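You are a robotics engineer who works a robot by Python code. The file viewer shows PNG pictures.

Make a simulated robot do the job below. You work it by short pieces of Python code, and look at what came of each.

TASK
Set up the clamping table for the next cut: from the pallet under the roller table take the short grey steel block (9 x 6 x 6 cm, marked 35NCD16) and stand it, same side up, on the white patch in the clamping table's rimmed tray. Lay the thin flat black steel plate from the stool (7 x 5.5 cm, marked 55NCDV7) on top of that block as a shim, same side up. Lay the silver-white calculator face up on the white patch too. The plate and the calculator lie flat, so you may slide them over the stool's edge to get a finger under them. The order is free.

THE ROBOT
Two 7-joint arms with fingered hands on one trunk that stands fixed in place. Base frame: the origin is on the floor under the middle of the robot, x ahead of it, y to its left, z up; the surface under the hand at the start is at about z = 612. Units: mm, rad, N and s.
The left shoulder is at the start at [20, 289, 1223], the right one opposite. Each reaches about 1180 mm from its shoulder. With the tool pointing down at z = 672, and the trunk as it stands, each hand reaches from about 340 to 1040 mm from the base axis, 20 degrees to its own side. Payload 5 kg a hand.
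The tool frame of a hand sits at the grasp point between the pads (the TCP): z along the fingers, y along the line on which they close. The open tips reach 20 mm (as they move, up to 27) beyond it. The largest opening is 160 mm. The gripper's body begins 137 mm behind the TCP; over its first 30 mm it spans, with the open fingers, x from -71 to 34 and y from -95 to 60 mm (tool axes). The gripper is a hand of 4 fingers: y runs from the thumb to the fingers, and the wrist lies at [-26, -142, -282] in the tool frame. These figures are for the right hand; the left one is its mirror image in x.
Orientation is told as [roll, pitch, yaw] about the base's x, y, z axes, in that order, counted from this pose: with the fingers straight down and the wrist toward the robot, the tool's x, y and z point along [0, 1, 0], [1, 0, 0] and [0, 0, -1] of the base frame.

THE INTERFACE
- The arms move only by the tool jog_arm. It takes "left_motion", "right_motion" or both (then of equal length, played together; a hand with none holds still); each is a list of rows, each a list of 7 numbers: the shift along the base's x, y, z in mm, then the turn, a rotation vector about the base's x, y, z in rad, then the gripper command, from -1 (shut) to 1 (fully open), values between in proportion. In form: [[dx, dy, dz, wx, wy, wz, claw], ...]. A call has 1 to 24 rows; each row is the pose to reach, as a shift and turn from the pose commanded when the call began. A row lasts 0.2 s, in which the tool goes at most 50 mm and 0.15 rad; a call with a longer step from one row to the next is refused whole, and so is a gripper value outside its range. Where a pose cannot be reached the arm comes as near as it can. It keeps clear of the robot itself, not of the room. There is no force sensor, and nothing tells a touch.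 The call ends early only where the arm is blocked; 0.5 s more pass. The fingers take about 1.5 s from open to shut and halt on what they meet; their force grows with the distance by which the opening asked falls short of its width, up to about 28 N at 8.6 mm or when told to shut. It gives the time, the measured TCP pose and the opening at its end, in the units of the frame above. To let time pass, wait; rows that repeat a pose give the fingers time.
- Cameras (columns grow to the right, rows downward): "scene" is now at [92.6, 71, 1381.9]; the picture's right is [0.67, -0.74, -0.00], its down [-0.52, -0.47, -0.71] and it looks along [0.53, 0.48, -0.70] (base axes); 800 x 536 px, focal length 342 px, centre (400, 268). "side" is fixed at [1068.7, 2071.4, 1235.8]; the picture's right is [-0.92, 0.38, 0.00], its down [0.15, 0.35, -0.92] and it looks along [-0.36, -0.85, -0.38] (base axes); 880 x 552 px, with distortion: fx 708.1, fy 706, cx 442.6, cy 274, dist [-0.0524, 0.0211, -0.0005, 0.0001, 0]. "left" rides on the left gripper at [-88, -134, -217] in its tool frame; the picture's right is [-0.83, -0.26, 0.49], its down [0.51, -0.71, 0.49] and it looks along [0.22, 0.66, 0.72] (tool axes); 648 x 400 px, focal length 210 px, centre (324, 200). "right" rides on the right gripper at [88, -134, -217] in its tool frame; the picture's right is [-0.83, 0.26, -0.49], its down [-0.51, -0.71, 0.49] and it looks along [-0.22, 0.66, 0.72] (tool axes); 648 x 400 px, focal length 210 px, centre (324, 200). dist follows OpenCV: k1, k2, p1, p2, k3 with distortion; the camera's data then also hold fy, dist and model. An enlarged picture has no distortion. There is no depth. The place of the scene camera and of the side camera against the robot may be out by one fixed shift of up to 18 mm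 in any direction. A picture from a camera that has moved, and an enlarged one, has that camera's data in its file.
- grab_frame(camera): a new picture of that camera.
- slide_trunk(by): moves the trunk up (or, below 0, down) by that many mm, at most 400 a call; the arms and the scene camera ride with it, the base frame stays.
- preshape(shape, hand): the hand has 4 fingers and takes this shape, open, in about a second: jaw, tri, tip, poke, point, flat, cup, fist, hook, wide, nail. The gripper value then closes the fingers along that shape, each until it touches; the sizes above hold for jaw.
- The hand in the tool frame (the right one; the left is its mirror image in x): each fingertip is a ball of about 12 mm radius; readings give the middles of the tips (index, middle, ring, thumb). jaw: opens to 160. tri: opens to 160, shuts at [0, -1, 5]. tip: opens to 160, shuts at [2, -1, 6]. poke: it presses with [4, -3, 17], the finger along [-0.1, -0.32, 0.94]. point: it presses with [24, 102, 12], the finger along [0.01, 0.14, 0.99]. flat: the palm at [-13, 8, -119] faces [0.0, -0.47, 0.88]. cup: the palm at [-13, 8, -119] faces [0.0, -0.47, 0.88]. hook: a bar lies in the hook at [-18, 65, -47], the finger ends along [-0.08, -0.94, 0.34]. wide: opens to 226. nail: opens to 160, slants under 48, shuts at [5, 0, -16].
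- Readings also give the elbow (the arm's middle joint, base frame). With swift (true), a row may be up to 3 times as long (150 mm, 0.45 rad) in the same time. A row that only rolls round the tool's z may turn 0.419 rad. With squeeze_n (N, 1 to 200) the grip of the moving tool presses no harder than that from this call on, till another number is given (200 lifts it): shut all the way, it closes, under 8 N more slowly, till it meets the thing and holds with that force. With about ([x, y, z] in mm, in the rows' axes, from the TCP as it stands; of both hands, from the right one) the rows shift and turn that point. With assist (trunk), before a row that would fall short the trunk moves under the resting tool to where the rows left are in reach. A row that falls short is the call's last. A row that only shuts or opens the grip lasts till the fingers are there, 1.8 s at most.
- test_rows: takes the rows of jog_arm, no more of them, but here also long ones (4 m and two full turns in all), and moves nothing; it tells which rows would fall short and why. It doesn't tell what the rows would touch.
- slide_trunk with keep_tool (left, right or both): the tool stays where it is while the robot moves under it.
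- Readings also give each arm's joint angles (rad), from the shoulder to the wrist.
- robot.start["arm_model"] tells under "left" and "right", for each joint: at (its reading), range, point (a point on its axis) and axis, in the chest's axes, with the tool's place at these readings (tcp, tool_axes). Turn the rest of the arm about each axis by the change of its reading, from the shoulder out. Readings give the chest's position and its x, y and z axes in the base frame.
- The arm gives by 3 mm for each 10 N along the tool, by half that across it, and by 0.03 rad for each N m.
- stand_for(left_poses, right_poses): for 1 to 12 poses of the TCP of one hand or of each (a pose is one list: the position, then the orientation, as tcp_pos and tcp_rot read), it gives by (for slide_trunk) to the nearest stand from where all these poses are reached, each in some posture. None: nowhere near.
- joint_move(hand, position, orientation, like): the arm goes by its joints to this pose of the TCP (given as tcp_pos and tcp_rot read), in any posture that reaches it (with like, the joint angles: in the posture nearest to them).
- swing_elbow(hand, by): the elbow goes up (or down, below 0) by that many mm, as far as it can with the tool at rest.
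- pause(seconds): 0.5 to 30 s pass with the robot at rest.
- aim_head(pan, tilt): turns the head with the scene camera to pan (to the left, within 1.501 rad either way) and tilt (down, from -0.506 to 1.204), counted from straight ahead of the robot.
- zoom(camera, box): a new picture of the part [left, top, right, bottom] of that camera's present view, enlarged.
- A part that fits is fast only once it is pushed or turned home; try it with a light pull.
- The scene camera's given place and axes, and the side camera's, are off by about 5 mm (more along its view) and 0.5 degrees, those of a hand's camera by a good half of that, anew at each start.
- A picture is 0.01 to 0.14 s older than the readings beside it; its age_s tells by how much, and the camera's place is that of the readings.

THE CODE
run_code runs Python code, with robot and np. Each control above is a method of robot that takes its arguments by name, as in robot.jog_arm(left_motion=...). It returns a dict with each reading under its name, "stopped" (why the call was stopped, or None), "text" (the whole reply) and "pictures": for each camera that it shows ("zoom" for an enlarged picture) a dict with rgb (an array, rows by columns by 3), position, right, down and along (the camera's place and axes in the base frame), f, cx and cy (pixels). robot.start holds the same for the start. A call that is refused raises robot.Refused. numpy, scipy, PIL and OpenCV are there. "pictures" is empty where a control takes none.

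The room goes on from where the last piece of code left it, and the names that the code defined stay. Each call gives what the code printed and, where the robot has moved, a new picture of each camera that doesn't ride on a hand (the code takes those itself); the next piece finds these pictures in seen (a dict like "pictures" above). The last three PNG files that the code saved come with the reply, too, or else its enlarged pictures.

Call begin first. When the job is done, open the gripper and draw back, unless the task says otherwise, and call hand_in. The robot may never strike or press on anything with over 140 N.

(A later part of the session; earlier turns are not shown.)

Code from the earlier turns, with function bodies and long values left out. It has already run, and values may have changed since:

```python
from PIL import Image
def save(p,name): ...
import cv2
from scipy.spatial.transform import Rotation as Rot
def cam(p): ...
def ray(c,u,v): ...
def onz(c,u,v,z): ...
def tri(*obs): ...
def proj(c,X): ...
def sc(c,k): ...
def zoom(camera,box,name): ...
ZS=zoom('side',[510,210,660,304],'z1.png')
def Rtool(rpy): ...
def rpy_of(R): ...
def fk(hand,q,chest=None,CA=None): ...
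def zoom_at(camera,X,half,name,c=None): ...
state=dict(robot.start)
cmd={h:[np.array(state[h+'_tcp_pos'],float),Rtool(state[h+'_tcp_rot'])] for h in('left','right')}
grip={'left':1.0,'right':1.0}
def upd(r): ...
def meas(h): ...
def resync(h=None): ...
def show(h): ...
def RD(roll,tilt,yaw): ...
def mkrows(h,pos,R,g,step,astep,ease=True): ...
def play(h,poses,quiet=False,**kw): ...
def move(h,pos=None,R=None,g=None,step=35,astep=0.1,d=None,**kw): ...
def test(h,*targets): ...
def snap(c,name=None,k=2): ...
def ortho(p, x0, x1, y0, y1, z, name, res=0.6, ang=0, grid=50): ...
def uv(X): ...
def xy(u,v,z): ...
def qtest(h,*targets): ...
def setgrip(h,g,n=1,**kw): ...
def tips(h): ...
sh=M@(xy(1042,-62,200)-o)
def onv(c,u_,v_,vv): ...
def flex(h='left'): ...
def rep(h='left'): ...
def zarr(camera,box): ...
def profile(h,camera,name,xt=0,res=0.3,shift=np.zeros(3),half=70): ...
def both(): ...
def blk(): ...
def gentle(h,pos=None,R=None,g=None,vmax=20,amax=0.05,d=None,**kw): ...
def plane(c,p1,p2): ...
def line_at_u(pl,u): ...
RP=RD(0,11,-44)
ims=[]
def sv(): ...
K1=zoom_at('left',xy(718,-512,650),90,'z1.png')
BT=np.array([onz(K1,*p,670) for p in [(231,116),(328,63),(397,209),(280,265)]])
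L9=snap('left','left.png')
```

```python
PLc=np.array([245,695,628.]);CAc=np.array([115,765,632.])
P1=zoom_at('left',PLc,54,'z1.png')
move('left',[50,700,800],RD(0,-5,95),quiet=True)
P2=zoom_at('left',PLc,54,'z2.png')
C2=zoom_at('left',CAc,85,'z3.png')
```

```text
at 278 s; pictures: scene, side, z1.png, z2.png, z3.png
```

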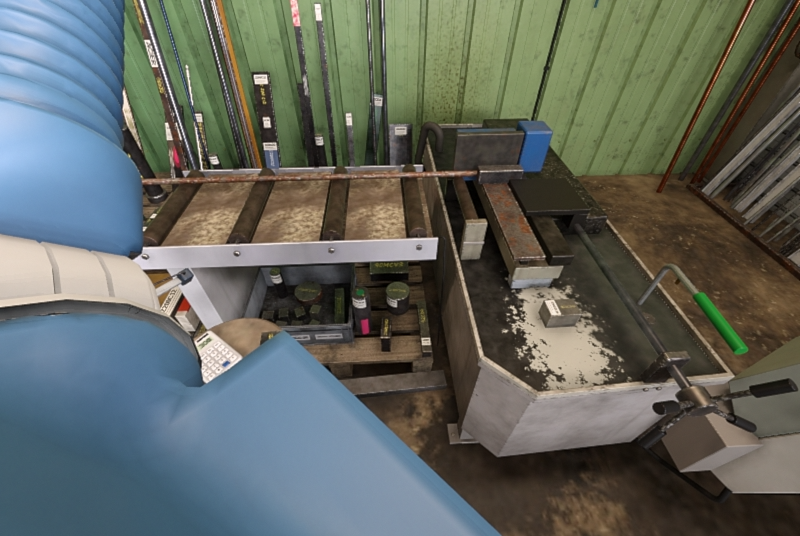

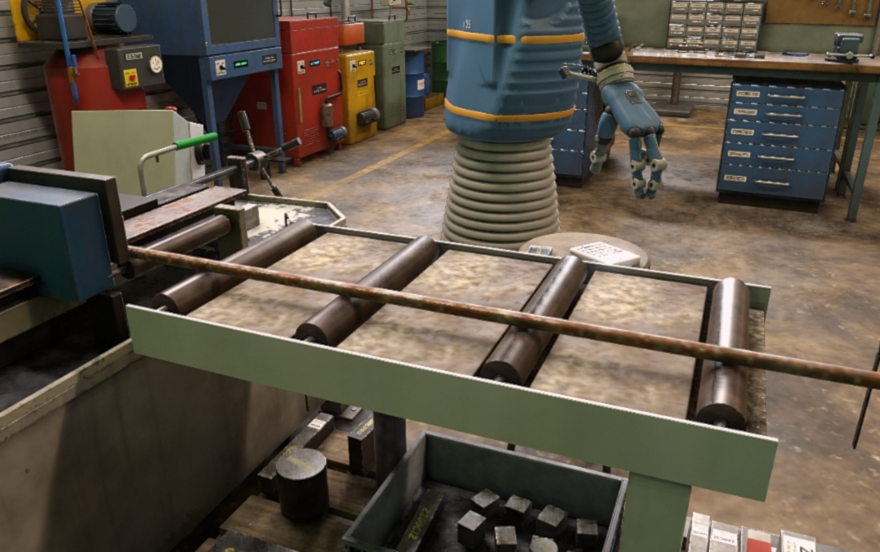

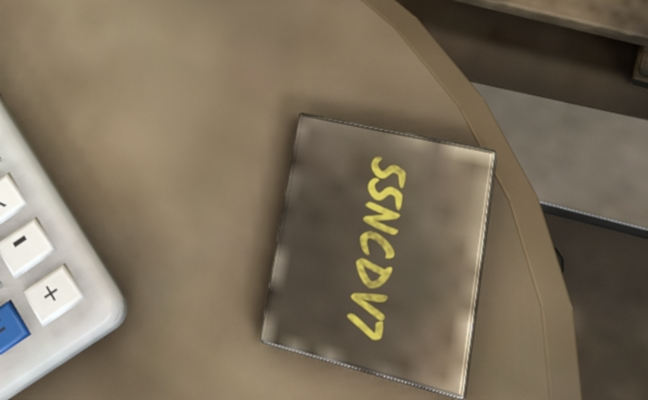

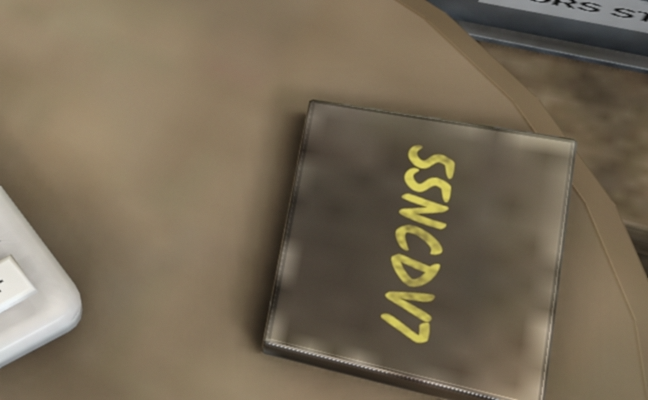

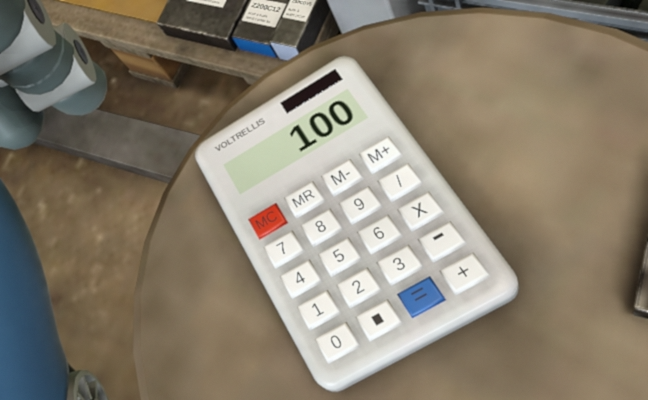

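```python
print(qtest('left',([80,620,760],RD(0,15,95))))
move('left',[60,650,740],RD(0,15,90),quiet=True);show('left')
L10=snap('left','left.png')
P3=zoom_at('left',PLc,65,'z2.png')
C3=zoom_at('left',CAc,90,'z3.png')
```

```text
left hand would fall short: row 1 (row 1: joint 4 at its end (1 is at the shoulder); short by 84.0 mm and 0.314 rad; the last pose is in reach with the trunk moved by 50.0 mm; with assist the robot looks for a place from which the rows are in reach)
left t 281.5 pos [50.9, 690.0, 789.2] rpy° [ 0.   0.9 94.2] w 151.1 elbow [223.6, 665.6, 1421.0] q [2.243, 0.93, -0.977, 2.512, -0.075, 1.098, 0.606] stopped None
at 283 s; pictures: scene, side, left.png, z2.png, z3.png
```

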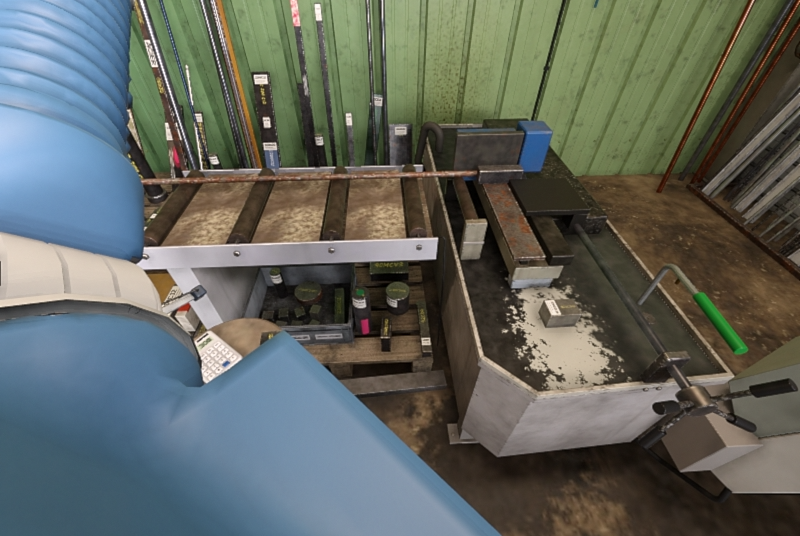

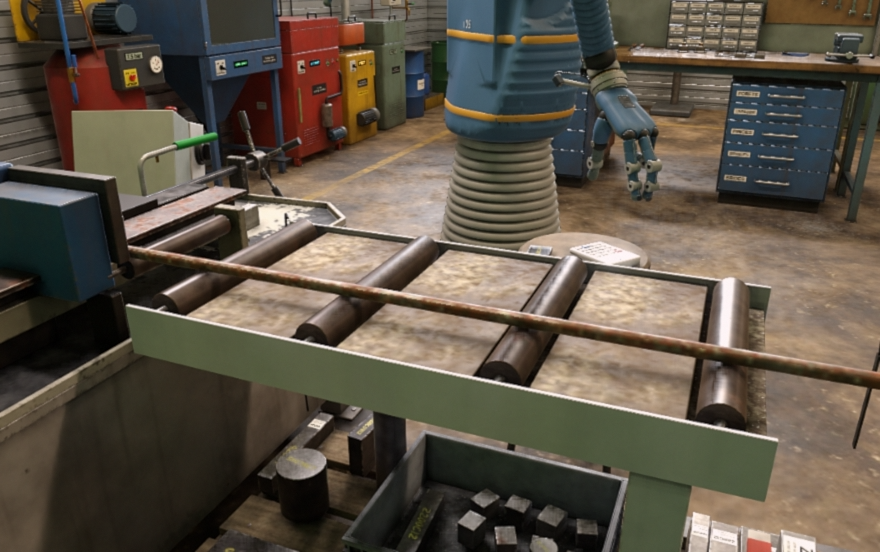

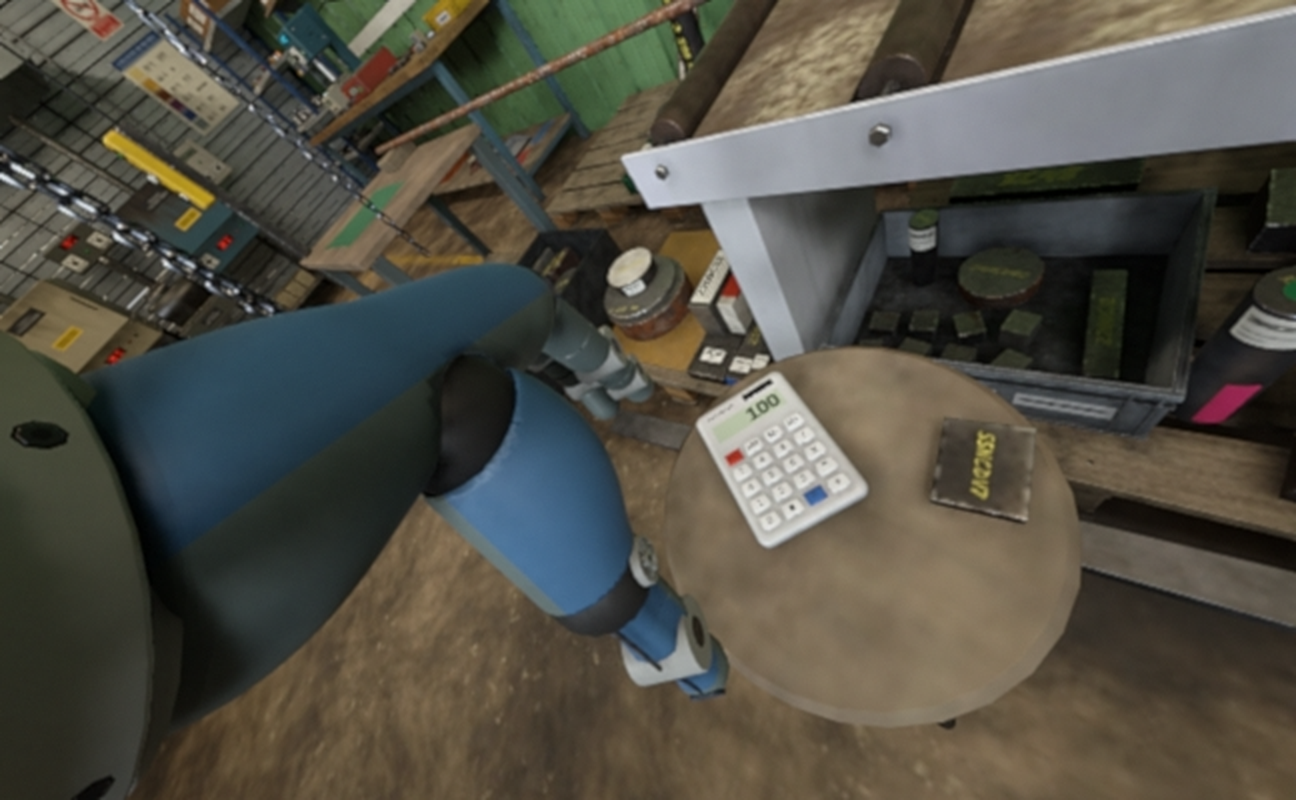

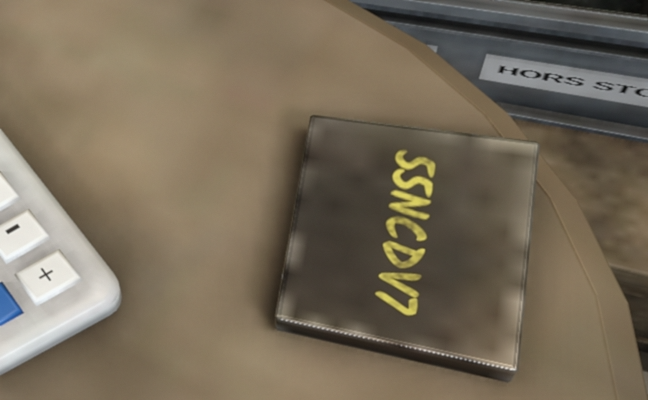

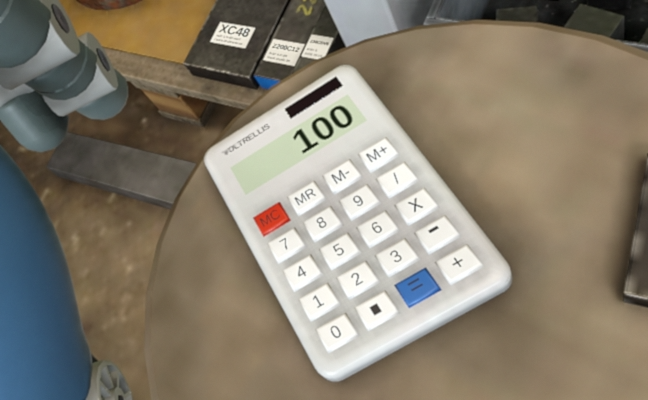

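```python
_play=play
def play(h,poses,quiet=False,**kw):
    for i in range(0,len(poses),24):
        p0,R0=cmd[h]; part=poses[i:i+24]
        rows=[[float(x) for x in list(p-p0)+list(Rot.from_matrix(R@R0.T).as_rotvec())+[g]] for p,R,g in part]
        r=upd(robot.jog_arm(**{h+'_motion':rows},**kw))
        cmd[h]=[part[-1][0].copy(),part[-1][1].copy()];grip[h]=part[-1][2]
        if r['stopped'] or 'short' in r['text']:
            print('STOPPED/SHORT',r['stopped'],[l for l in r['text'].split('\n') if 'short' in l]);resync(h);return False
    if not quiet: show(h)
    return True
resync('left')
ZSs=dict(ZS,position=ZS['position']+sh)
PP={'FL':[(P1,300,113),(P2,310,100),(P3,311,115)],'FR':[(P1,495,151),(P2,575,139),(P3,539,142)],'NL':[(P1,262,340),(P2,264,342),(P3,275,317)],'NR':[(P1,463,397),(P3,517,371)]}
PC={}
for k,o in PP.items():
    X,e=tri(*o);PC[k]=X;print(k,X,e)
print(np.linalg.norm(PC['FL']-PC['FR']),np.linalg.norm(PC['FL']-PC['NL']))
def thick(c,top,p):
    o,d=ray(c,*p);t=((top-o)[:2]@d[:2])/(d[:2]@d[:2]);return top[2]-(o+d*t)[2]
print('thick',thick(P3,PC['NL'],(276,329)),thick(P3,PC['NR'],(511,381)),thick(P2,PC['NL'],(263,351)))
print('side thick',thick(ZSs,onz(ZSs,248,216,PC['NL'][2]),(248,239)),onz(ZSs,248,216,PC['NL'][2]))
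for k,o in {'blue':[(C2,421,297),(C3,417,287),(L9,703,556),(ZSs,441,213)],'red':[(C2,267,220),(C3,271,218),(ZSs,632,236)],'solar':[(C2,311,92),(C3,314,98),(L9,655,452),(ZSs,619,296)]}.items():
    X,e=tri(*o);print(k,X,e)
```

```text
FL [253.2 717.1 643.2] [1.3 0.3 1. ]
FR [295.  682.9 644.3] [1.4 0.2 1.2]
NL [210.  664.2 642.5] [1.1 0.4 0.7]
NR [251.8 630.2 642.7] [1.3 1.3]
54.00430800565646 68.3452579653598
thick 12.590319012876193 10.202268925586736 10.874786550440149
side thick 10.291569455703893 [209.6 675.2 642.5]
blue [135.8 700.4 641.3] [2.  2.5 0.6 4.3]
red [ 84.4 763.2 644.7] [1.6 2.6 4.2]
solar [132.2 820.2 646.1] [2.  3.2 0.7 4.7]
at 283 s; pictures: none, as the robot has not moved
```

```python
upd(robot.slide_trunk(by=90));resync()
RS=RD(0,0,140.8)
print(qtest('left',([200,680,840],RD(0,0,120)),([230,640,790],RS),([252,674,760],RS),([252,674,648],RS),([247,603,648],RS),([247,603,640],RD(0,10,140.8))))
move('left',[200,680,840],RD(0,0,120),quiet=True)
move('left',[235,620,780],RS)
L11=snap('left','left.png')
P4=zoom_at('left',[252,674,638],65,'z2.png')
```

```text
every row is in reach
left t 290.7 pos [234.7, 621.4, 782.2] rpy° [  0.3  -0.2 140.5] w 151.1 elbow [370.3, 554.0, 1477.5] q [1.95, 0.618, -0.204, 2.107, 1.506, 0.648, 0.379] stopped None
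at 292 s; pictures: scene, side, left.png, z2.png
```

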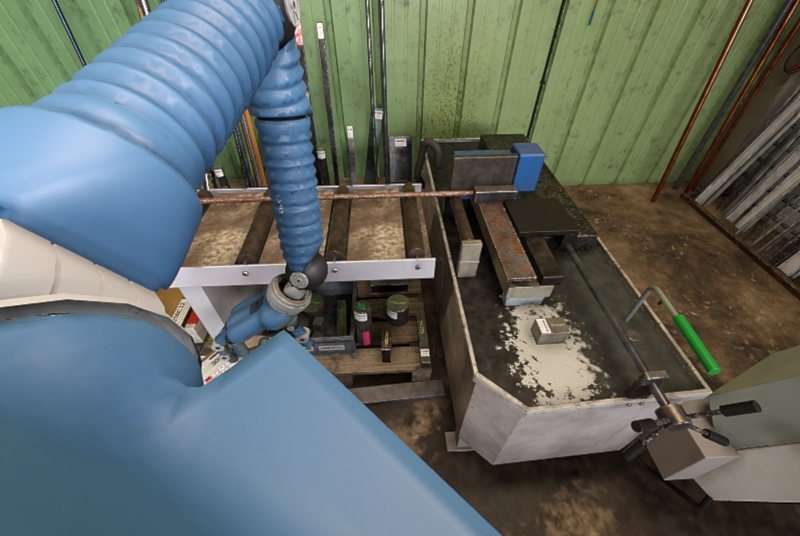

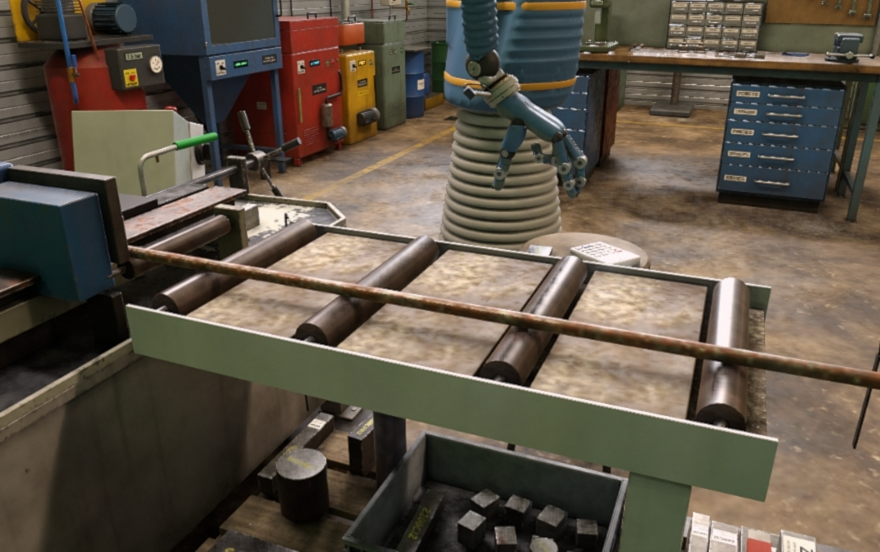

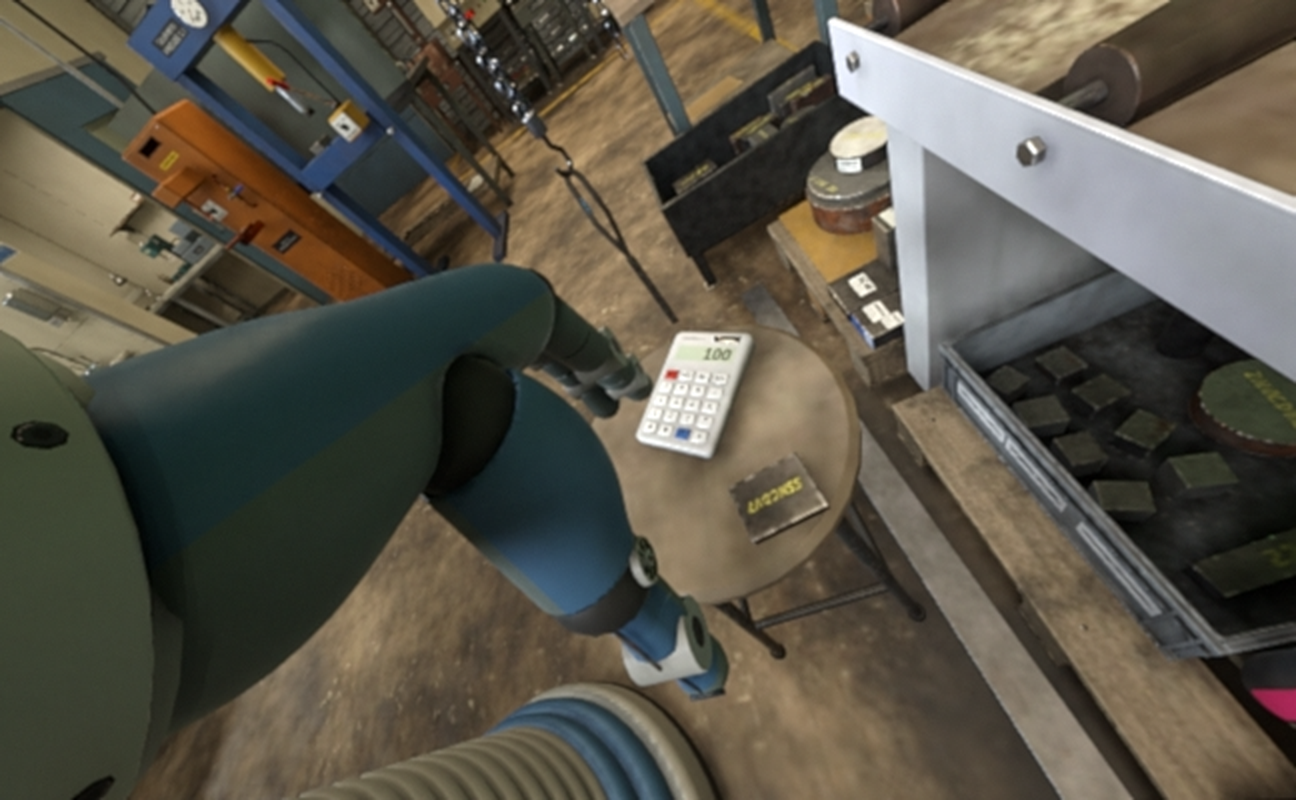

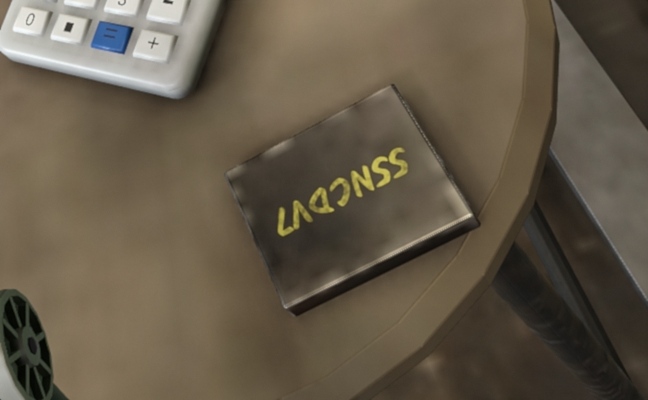

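```python
for k,p in {'FL':(392,84),'FR':(474,213),'NL':(225,174),'NR':(284,308)}.items():
    X,e=tri(*PP[k],(P4,*p));PC[k]=X;print(k,X,e)
print('size',np.linalg.norm(PC['FL']-PC['FR']),np.linalg.norm(PC['NL']-PC['NR']),np.linalg.norm(PC['FL']-PC['NL']),np.linalg.norm(PC['FR']-PC['NR']))
print('thick',thick(P4,PC['FR'],(480,225)),thick(P4,PC['NR'],(296,316)))
print('NRb',tri((P4,296,316),(P3,511,381)))
PCc=np.mean(list(PC.values()),0);print(PCc, np.degrees(np.arctan2(*(PC['FL']+PC['FR']-PC['NL']-PC['NR'])[[1,0]])))
zs=PCc[2]-10.3
def fitc(P):
    A=np.c_[2*P[:,:2],np.ones(len(P))];s=np.linalg.lstsq(A,(P[:,:2]**2).sum(1),rcond=None)[0];return s[:2],np.sqrt(s[2]+s[:2]@s[:2])
outer=np.array([onz(L10,*p,zs-4) for p in [(666,520),(700,420),(850,347),(960,372),(1050,445),(1081,560),(1040,660),(900,725),(780,705)]]);print('outer',fitc(outer))
Sc,So=fitc(outer)
for c,ps in [(P4,[(527,20),(522,105),(490,195),(400,320),(330,372)]),(P1,[(395,25),(512,205),(545,330)])]:
    print('flat edge r',[round(np.linalg.norm(onz(c,*p,zs)[:2]-Sc),1) for p in ps])
for c,ps in [(P4,[(556,100),(535,195),(485,285),(425,355)]),(P1,[(470,82),(540,200),(575,330)])]:
    print('outer edge r',[round(np.linalg.norm(onz(c,*p,zs-6)[:2]-Sc),1) for p in ps])
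print('blue',tri((C2,421,297),(C3,417,287),(P4,110,37)))
```

```text
FL [255.  720.7 635.1] [2.6 1.2 1.5 3. ]
FR [297.7 685.9 636.3] [2.7 1.3 1.9 3.5]
NL [210.9 666.6 634.5] [2.4 1.4 1.2 2.9]
NR [253.2 632.  635.6] [2.1 2.2 2.5]
size 55.02398067193333 54.576572668276164 69.85338140736931 69.92822368230574
thick 8.172574207837215 13.322889564472007
NRb (array([254.8, 632.6, 623.9]), array([2.2, 2.2]))
[254.2 676.3 635.4] 50.61970049115841
outer (array([144.3, 701.9]), np.float64(159.2967709530649))
flat edge r [np.float64(156.5), np.float64(155.6), np.float64(153.8), np.float64(152.3), np.float64(150.9)]
flat edge r [np.float64(151.2), np.float64(150.2), np.float64(149.7)]
outer edge r [np.float64(165.0), np.float64(165.3), np.float64(164.1), np.float64(163.6)]
outer edge r [np.float64(157.7), np.float64(158.3), np.float64(157.5)]
blue (array([137.4, 701.5, 637.2]), array([1.6, 1.1, 2.6]))
at 292 s; pictures: none, as the robot has not moved
```

```python
RS=RD(0,0,140.6)
def rep2(h='left'):
    print('tcp',meas(h)[0],'cmd',cmd[h][0],'rpy',np.degrees(state[h+'_tcp_rot']),'w',state[h+'_grip_width'],'\n    tips',[list(np.round(t,1).astype(float)) for t in tips(h)[[0,1,3]]].__repr__().replace('np.float64','').replace('(','').replace(')',''))
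move('left',[254.2,676.3,720],RS,g=-0.08,step=20,quiet=True)
gentle('left',[254.2,676.3,660],RS,vmax=12);rep2()
P5=zoom_at('left',PCc,90,'z1.png')
for z in [650,646,643,640]:
    gentle('left',[254.2,676.3,z],RS,vmax=3);rep2()
P6=zoom_at('left',PCc,90,'z2.png')
zoom('side',[490,215,590,278],'z3.png');
```

```text
tcp [254.4 677.5 660.6] cmd [254.2 676.3 660. ] rpy [  0.1  -0.3 140.8] w 73.4 
    tips [[226.0, 719.5, 654.5], [205.8, 695.7, 655.4], [293.6, 645.1, 655.5]]
tcp [253.1 679.6 648.8] cmd [254.2 676.3 650. ] rpy [  0.1  -0.3 140.8] w 73.4 
    tips [[224.7, 721.6, 642.7], [204.5, 697.8, 643.6], [292.3, 647.2, 643.7]]
tcp [253.7 677.8 649. ] cmd [254.2 676.3 646. ] rpy [ -0.1  -0.4 140.7] w 73.4 
    tips [[224.8, 721.6, 643.4], [205.2, 696.1, 643.8], [292.9, 645.4, 643.8]]
tcp [254.3 678.7 647.4] cmd [254.2 676.3 643. ] rpy [ -0.1  -1.1 140.5] w 74.0 
    tips [[225.5, 722.7, 642.4], [205.8, 697.1, 642.8], [293.3, 646.2, 641.6]]
tcp [252.6 678.1 647.5] cmd [254.2 676.3 640. ] rpy [  0.2  -1.4 140.6] w 73.5 
    tips [[225.3, 720.3, 643.0], [205.4, 697.8, 642.8], [291.6, 645.6, 641.4]]
at 302 s; pictures: scene, side, z1.png, z2.png, z3.png
```

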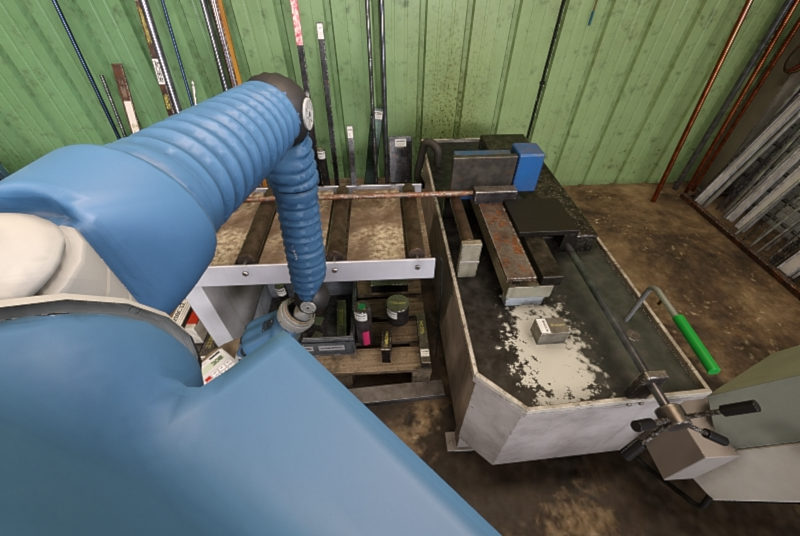

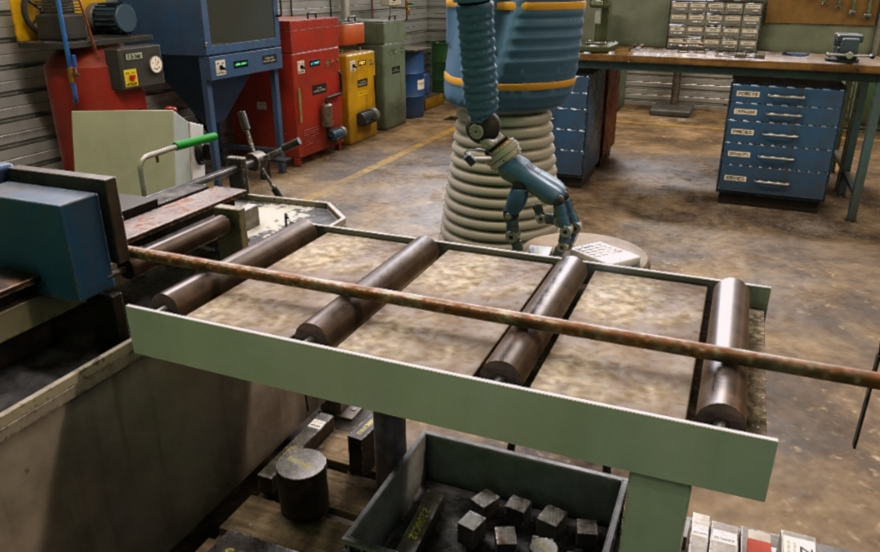

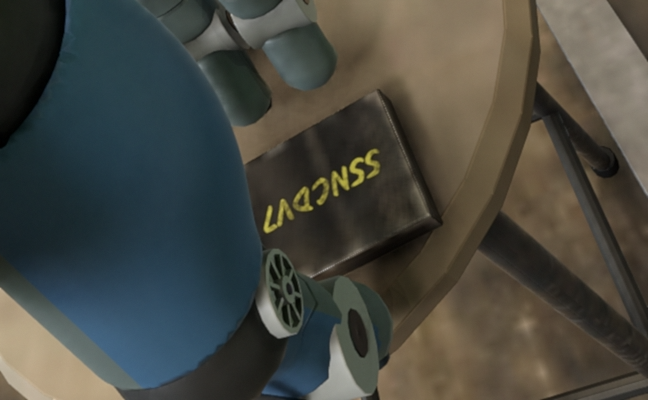

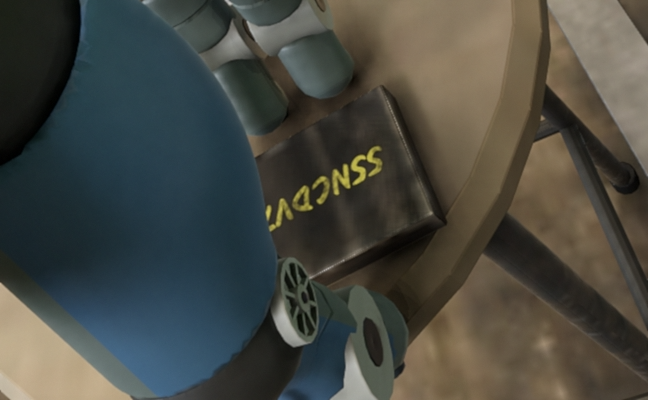

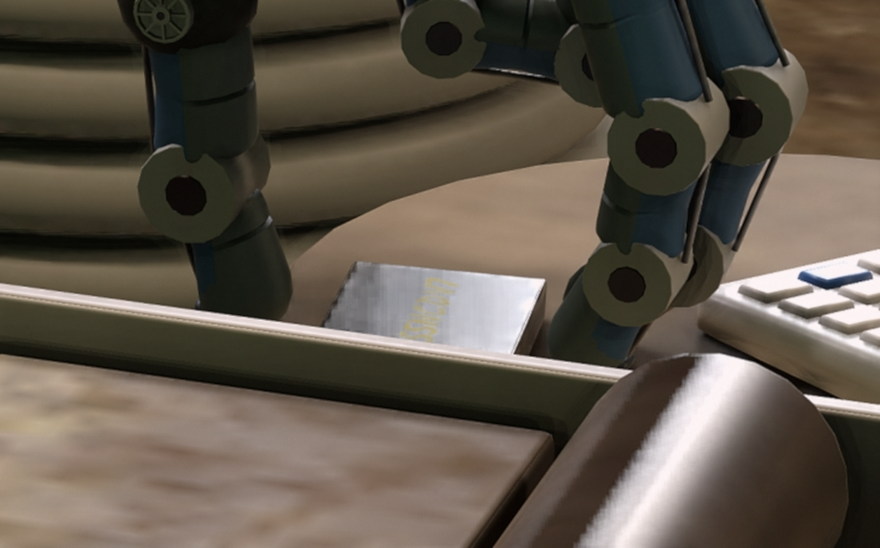

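```python
gentle('left',[254.2,676.3,647],RS,vmax=3);rep2()
obsFL=PP['FL']+[(P4,392,84),(P5,378,89),(P6,381,85)]
obsFR=PP['FR']+[(P4,474,213),(P5,432,216),(P6,437,216)]
for o in (obsFL,obsFR):
    print(tri(*o),'\n  same yaw only',tri(*o[3:]))
for z in (635.4,640): print(z,onz(P6,381,85,z),onz(P6,437,216,z),np.linalg.norm(onz(P6,381,85,z)-onz(P6,437,216,z)))
print('FRb',tri((P4,480,225),(P5,443,223),(P6,447,223)))
upd(robot.preshape(shape='tri',hand='right'));grip['right']=1.0
move('right',[540,-380,880],RD(0,0,-12),g=-0.3,quiet=True);setgrip('right',-0.3)
profile('right','side','z1.png',shift=sh,res=0.22)
upd(robot.preshape(shape='nail',hand='right'));grip['right']=1.0
setgrip('right',-0.3);profile('right','side','z2.png',shift=sh,res=0.22)
setgrip('right',-0.55);profile('right','side','z3.png',shift=sh,res=0.22)
```

```text
tcp [253.1 678.2 648.3] cmd [254.2 676.3 647. ] rpy [  0.1  -0.5 140.7] w 73.6 
    tips [[222.8, 721.7, 641.6], [204.9, 697.2, 641.6], [292.3, 645.8, 643.0]]
(array([254.7, 720.9, 637.3]), array([2.5, 2.1, 2.3, 2.8, 1.8, 2. ])) 
  same yaw only (array([260.4, 720.1, 646.8]), array([0.3, 0.2, 0.2]))
(array([297.4, 686.5, 637. ]), array([2.7, 2. , 2.6, 3. , 1.6, 1.4])) 
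  same yaw only (array([301.1, 687. , 645.3]), array([0.2, 0.6, 0.6]))
635.4 [252.2 723.5 635.4] [296.6 688.2 635.4] 56.72285535880398
640 [255.5 722.2 640. ] [299.  687.6 640. ] 55.563188093690655
FRb (array([301.4, 687. , 636.7]), array([0.8, 0.6, 0.3]))
g -0.3 w 56.1 [[15.1, 39.5, 6.6], [-15.0, 39.6, 5.6], [-45.2, -10.5, -86.9], [-0.3, -41.6, 5.3]] None
g -0.3 w 56.7 [[2.0, 40.1, -7.6], [-15.5, -5.9, -73.9], [-44.7, -10.9, -86.4], [2.5, -42.0, -9.3]] None
g -0.55 w 36.2 [[3.8, 31.0, -14.0], [-15.5, -5.9, -73.9], [-44.3, -11.4, -87.1], [3.5, -32.7, -17.1]] None
at 313 s; pictures: scene, side, z1.png, z2.png, z3.png
```

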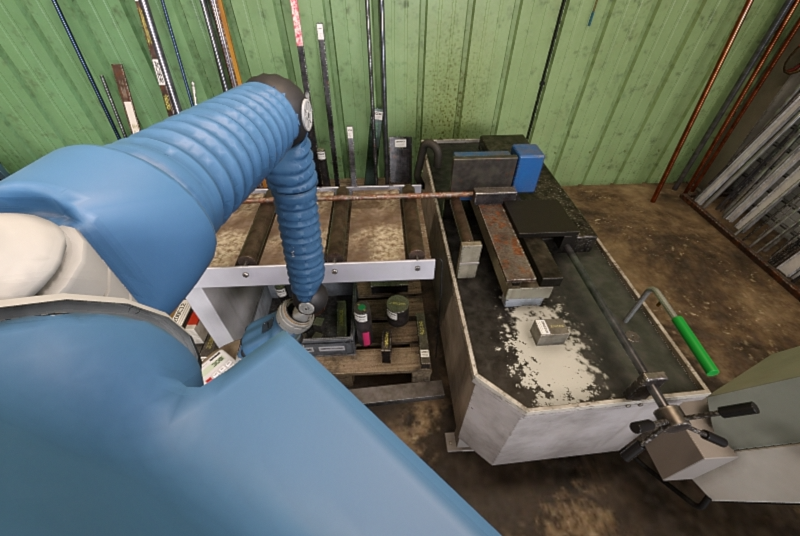

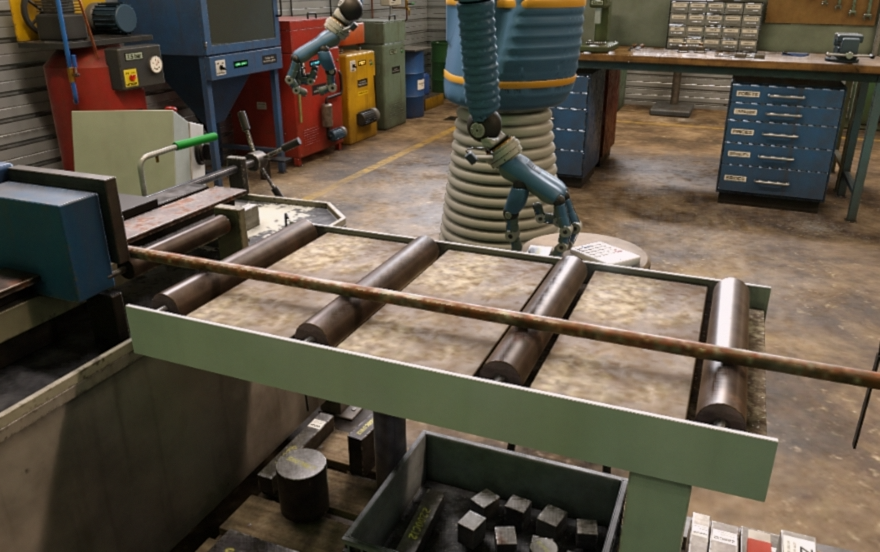

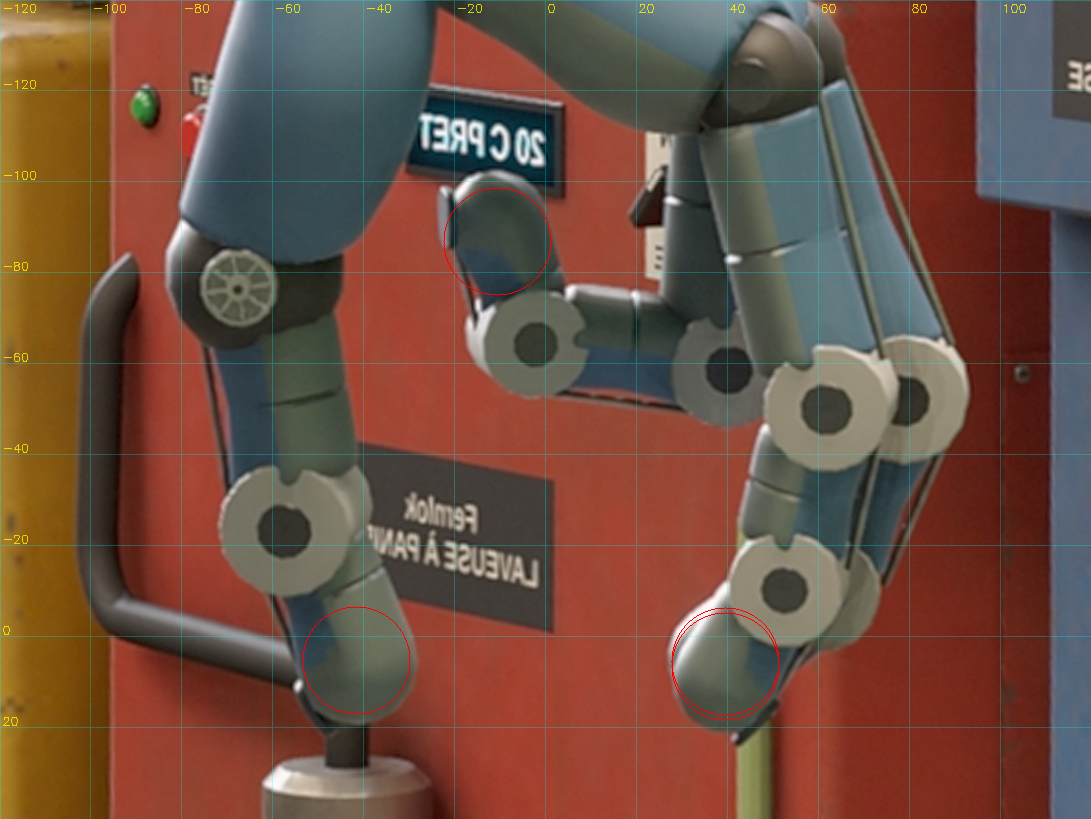

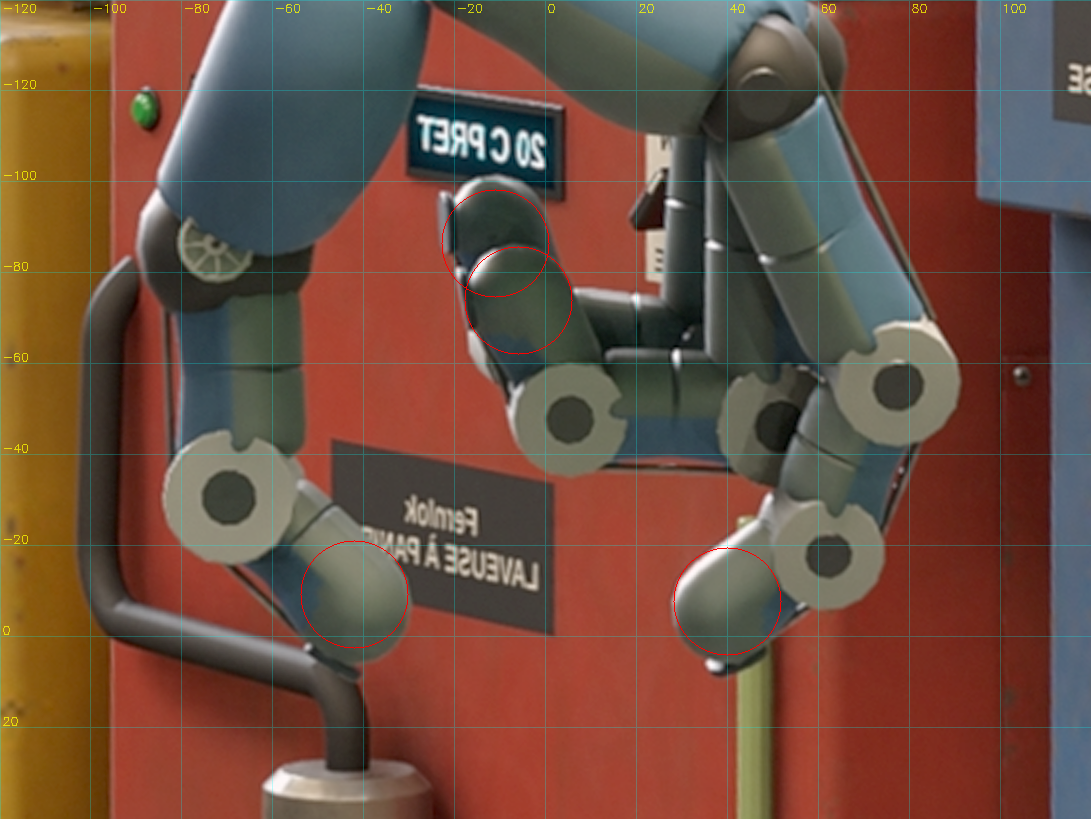

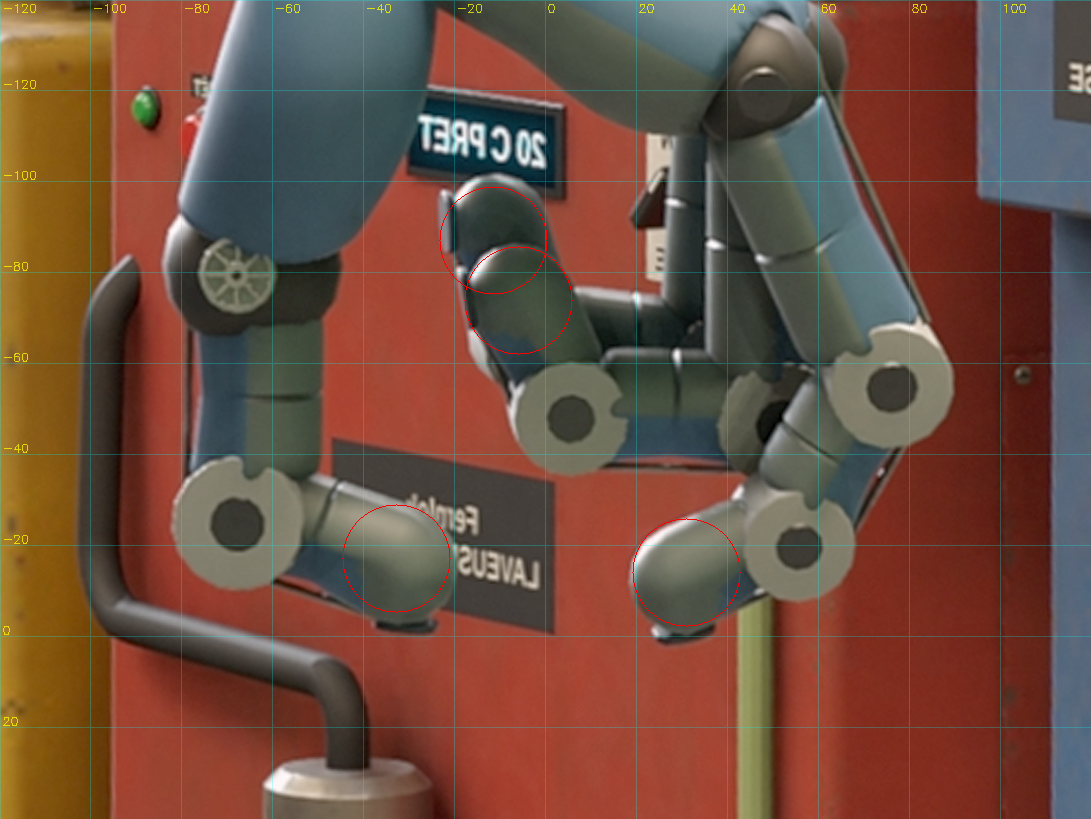

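```python
upd(robot.preshape(shape='tri',hand='right'));grip['right']=1.0
move('right',[540,-380,1250],RD(0,10,-15),quiet=True,step=45)
gentle('left',[255.5,676.3,648.5],RS,vmax=3);rep2()
setgrip('left',-1,squeeze_n=8);setgrip('left',-1,n=2,squeeze_n=8);rep2()
P7=zoom_at('left',PCc,90,'z1.png')
gentle('left',[258,692,648.5],RD(0,0,131),vmax=3,amax=0.025);rep2()
P8=zoom_at('left',[258,692,637],90,'z2.png')
```

```text
tcp [255.6 676.9 649.2] cmd [255.5 676.3 648.5] rpy [  0.1  -0.3 140.6] w 74.0 
    tips [[227.2, 719.5, 644.2], [207.8, 696.0, 643.7], [294.7, 644.4, 644.1]]
g -1 w 51.0 [[-15.7, 40.3, 6.1], [14.8, 39.8, 6.1], [45.0, -8.9, -102.1], [0.8, -34.9, 4.5]] None
g -1 w 51.0 [[-15.7, 40.3, 6.1], [14.8, 39.8, 6.1], [45.2, -8.0, -103.4], [0.8, -34.9, 4.5]] None
tcp [255.8 677.1 650. ] cmd [255.5 676.3 648.5] rpy [  0.   -0.1 140.7] w 51.0 
    tips [[234.6, 714.8, 643.9], [215.6, 690.9, 643.9], [282.3, 654.4, 645.5]]
tcp [256.6 693.3 649.2] cmd [258.  692.  648.5] rpy [  0.2   0.  131. ] w 51.2 
    tips [[242.0, 734.0, 643.1], [219.3, 713.6, 643.1], [280.5, 666.3, 644.6]]
at 324 s; pictures: scene, side, z1.png, z2.png
```

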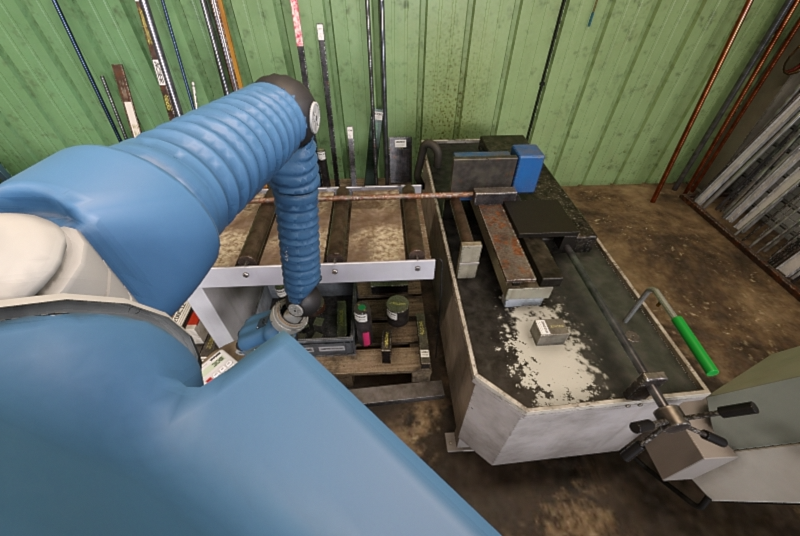

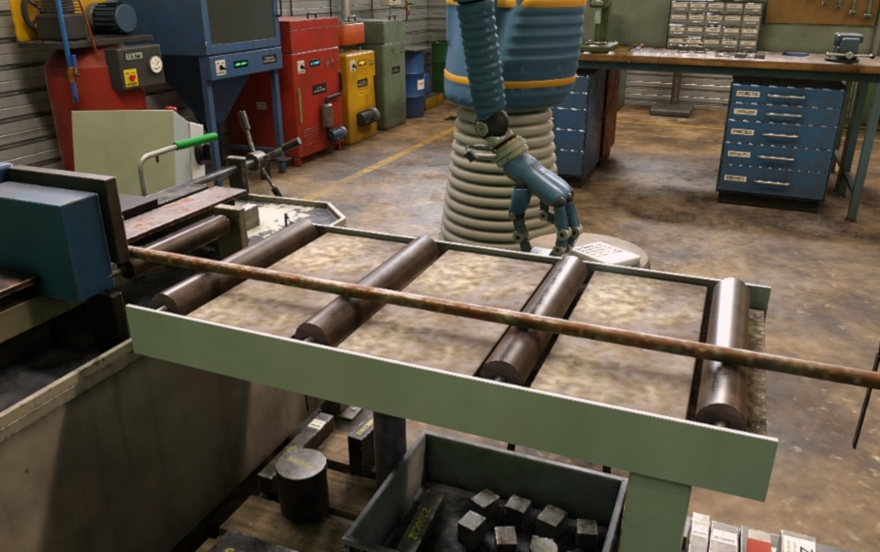

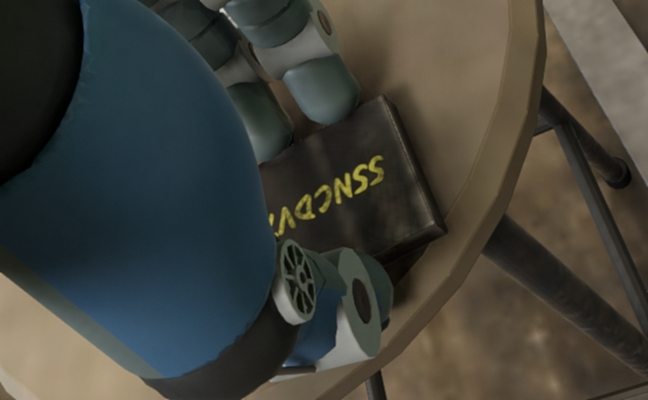

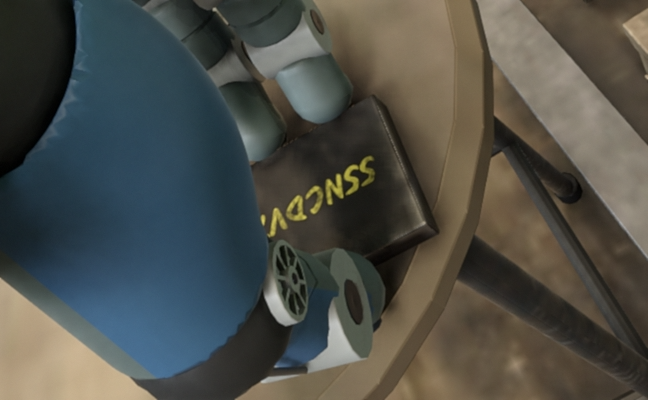

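```python
gentle('left',[269,733,648.5],RD(0,0,105.6),vmax=4,amax=0.035);rep2()
P8=zoom_at('left',[269,733,637],90,'z1.png')
setgrip('left',-0.1)
move('left',d=[0,0,70],step=15,quiet=True)
print(qtest('left',([270,730,780],RD(0,-12,60)),([240,745,760],RD(0,-12,15.6)),([270,735,642],RD(0,-12,15.6))))
move('left',[270,730,780],RD(0,-6,60),quiet=True)
move('left',[240,745,740],RD(0,-12,15.6),g=0.15)
L12=snap('left','left.png')
P9=zoom_at('left',[270,735,637],75,'z2.png')
```

```text
tcp [267.6 732.6 649.6] cmd [269.  733.  648.5] rpy [  0.1   0.1 105.8] w 51.4 
    tips [[271.7, 775.6, 643.4], [242.5, 766.8, 643.5], [277.7, 698.0, 645.0]]
g -0.1 w 72.2 [[-15.0, 47.7, 6.6], [15.1, 47.4, 6.5], [45.1, -11.3, -88.2], [0.6, -49.5, 4.5]] None
every row is in reach
left t 336.3 pos [241.4, 746.6, 740.7] rpy° [-0.1 12.3 15.4] w 89.1 elbow [226.2, 680.9, 1452.3] q [2.03, 1.025, -0.635, 1.82, -1.066, 0.632, 0.239] stopped None
at 336 s; pictures: scene, side, z1.png, left.png, z2.png
```

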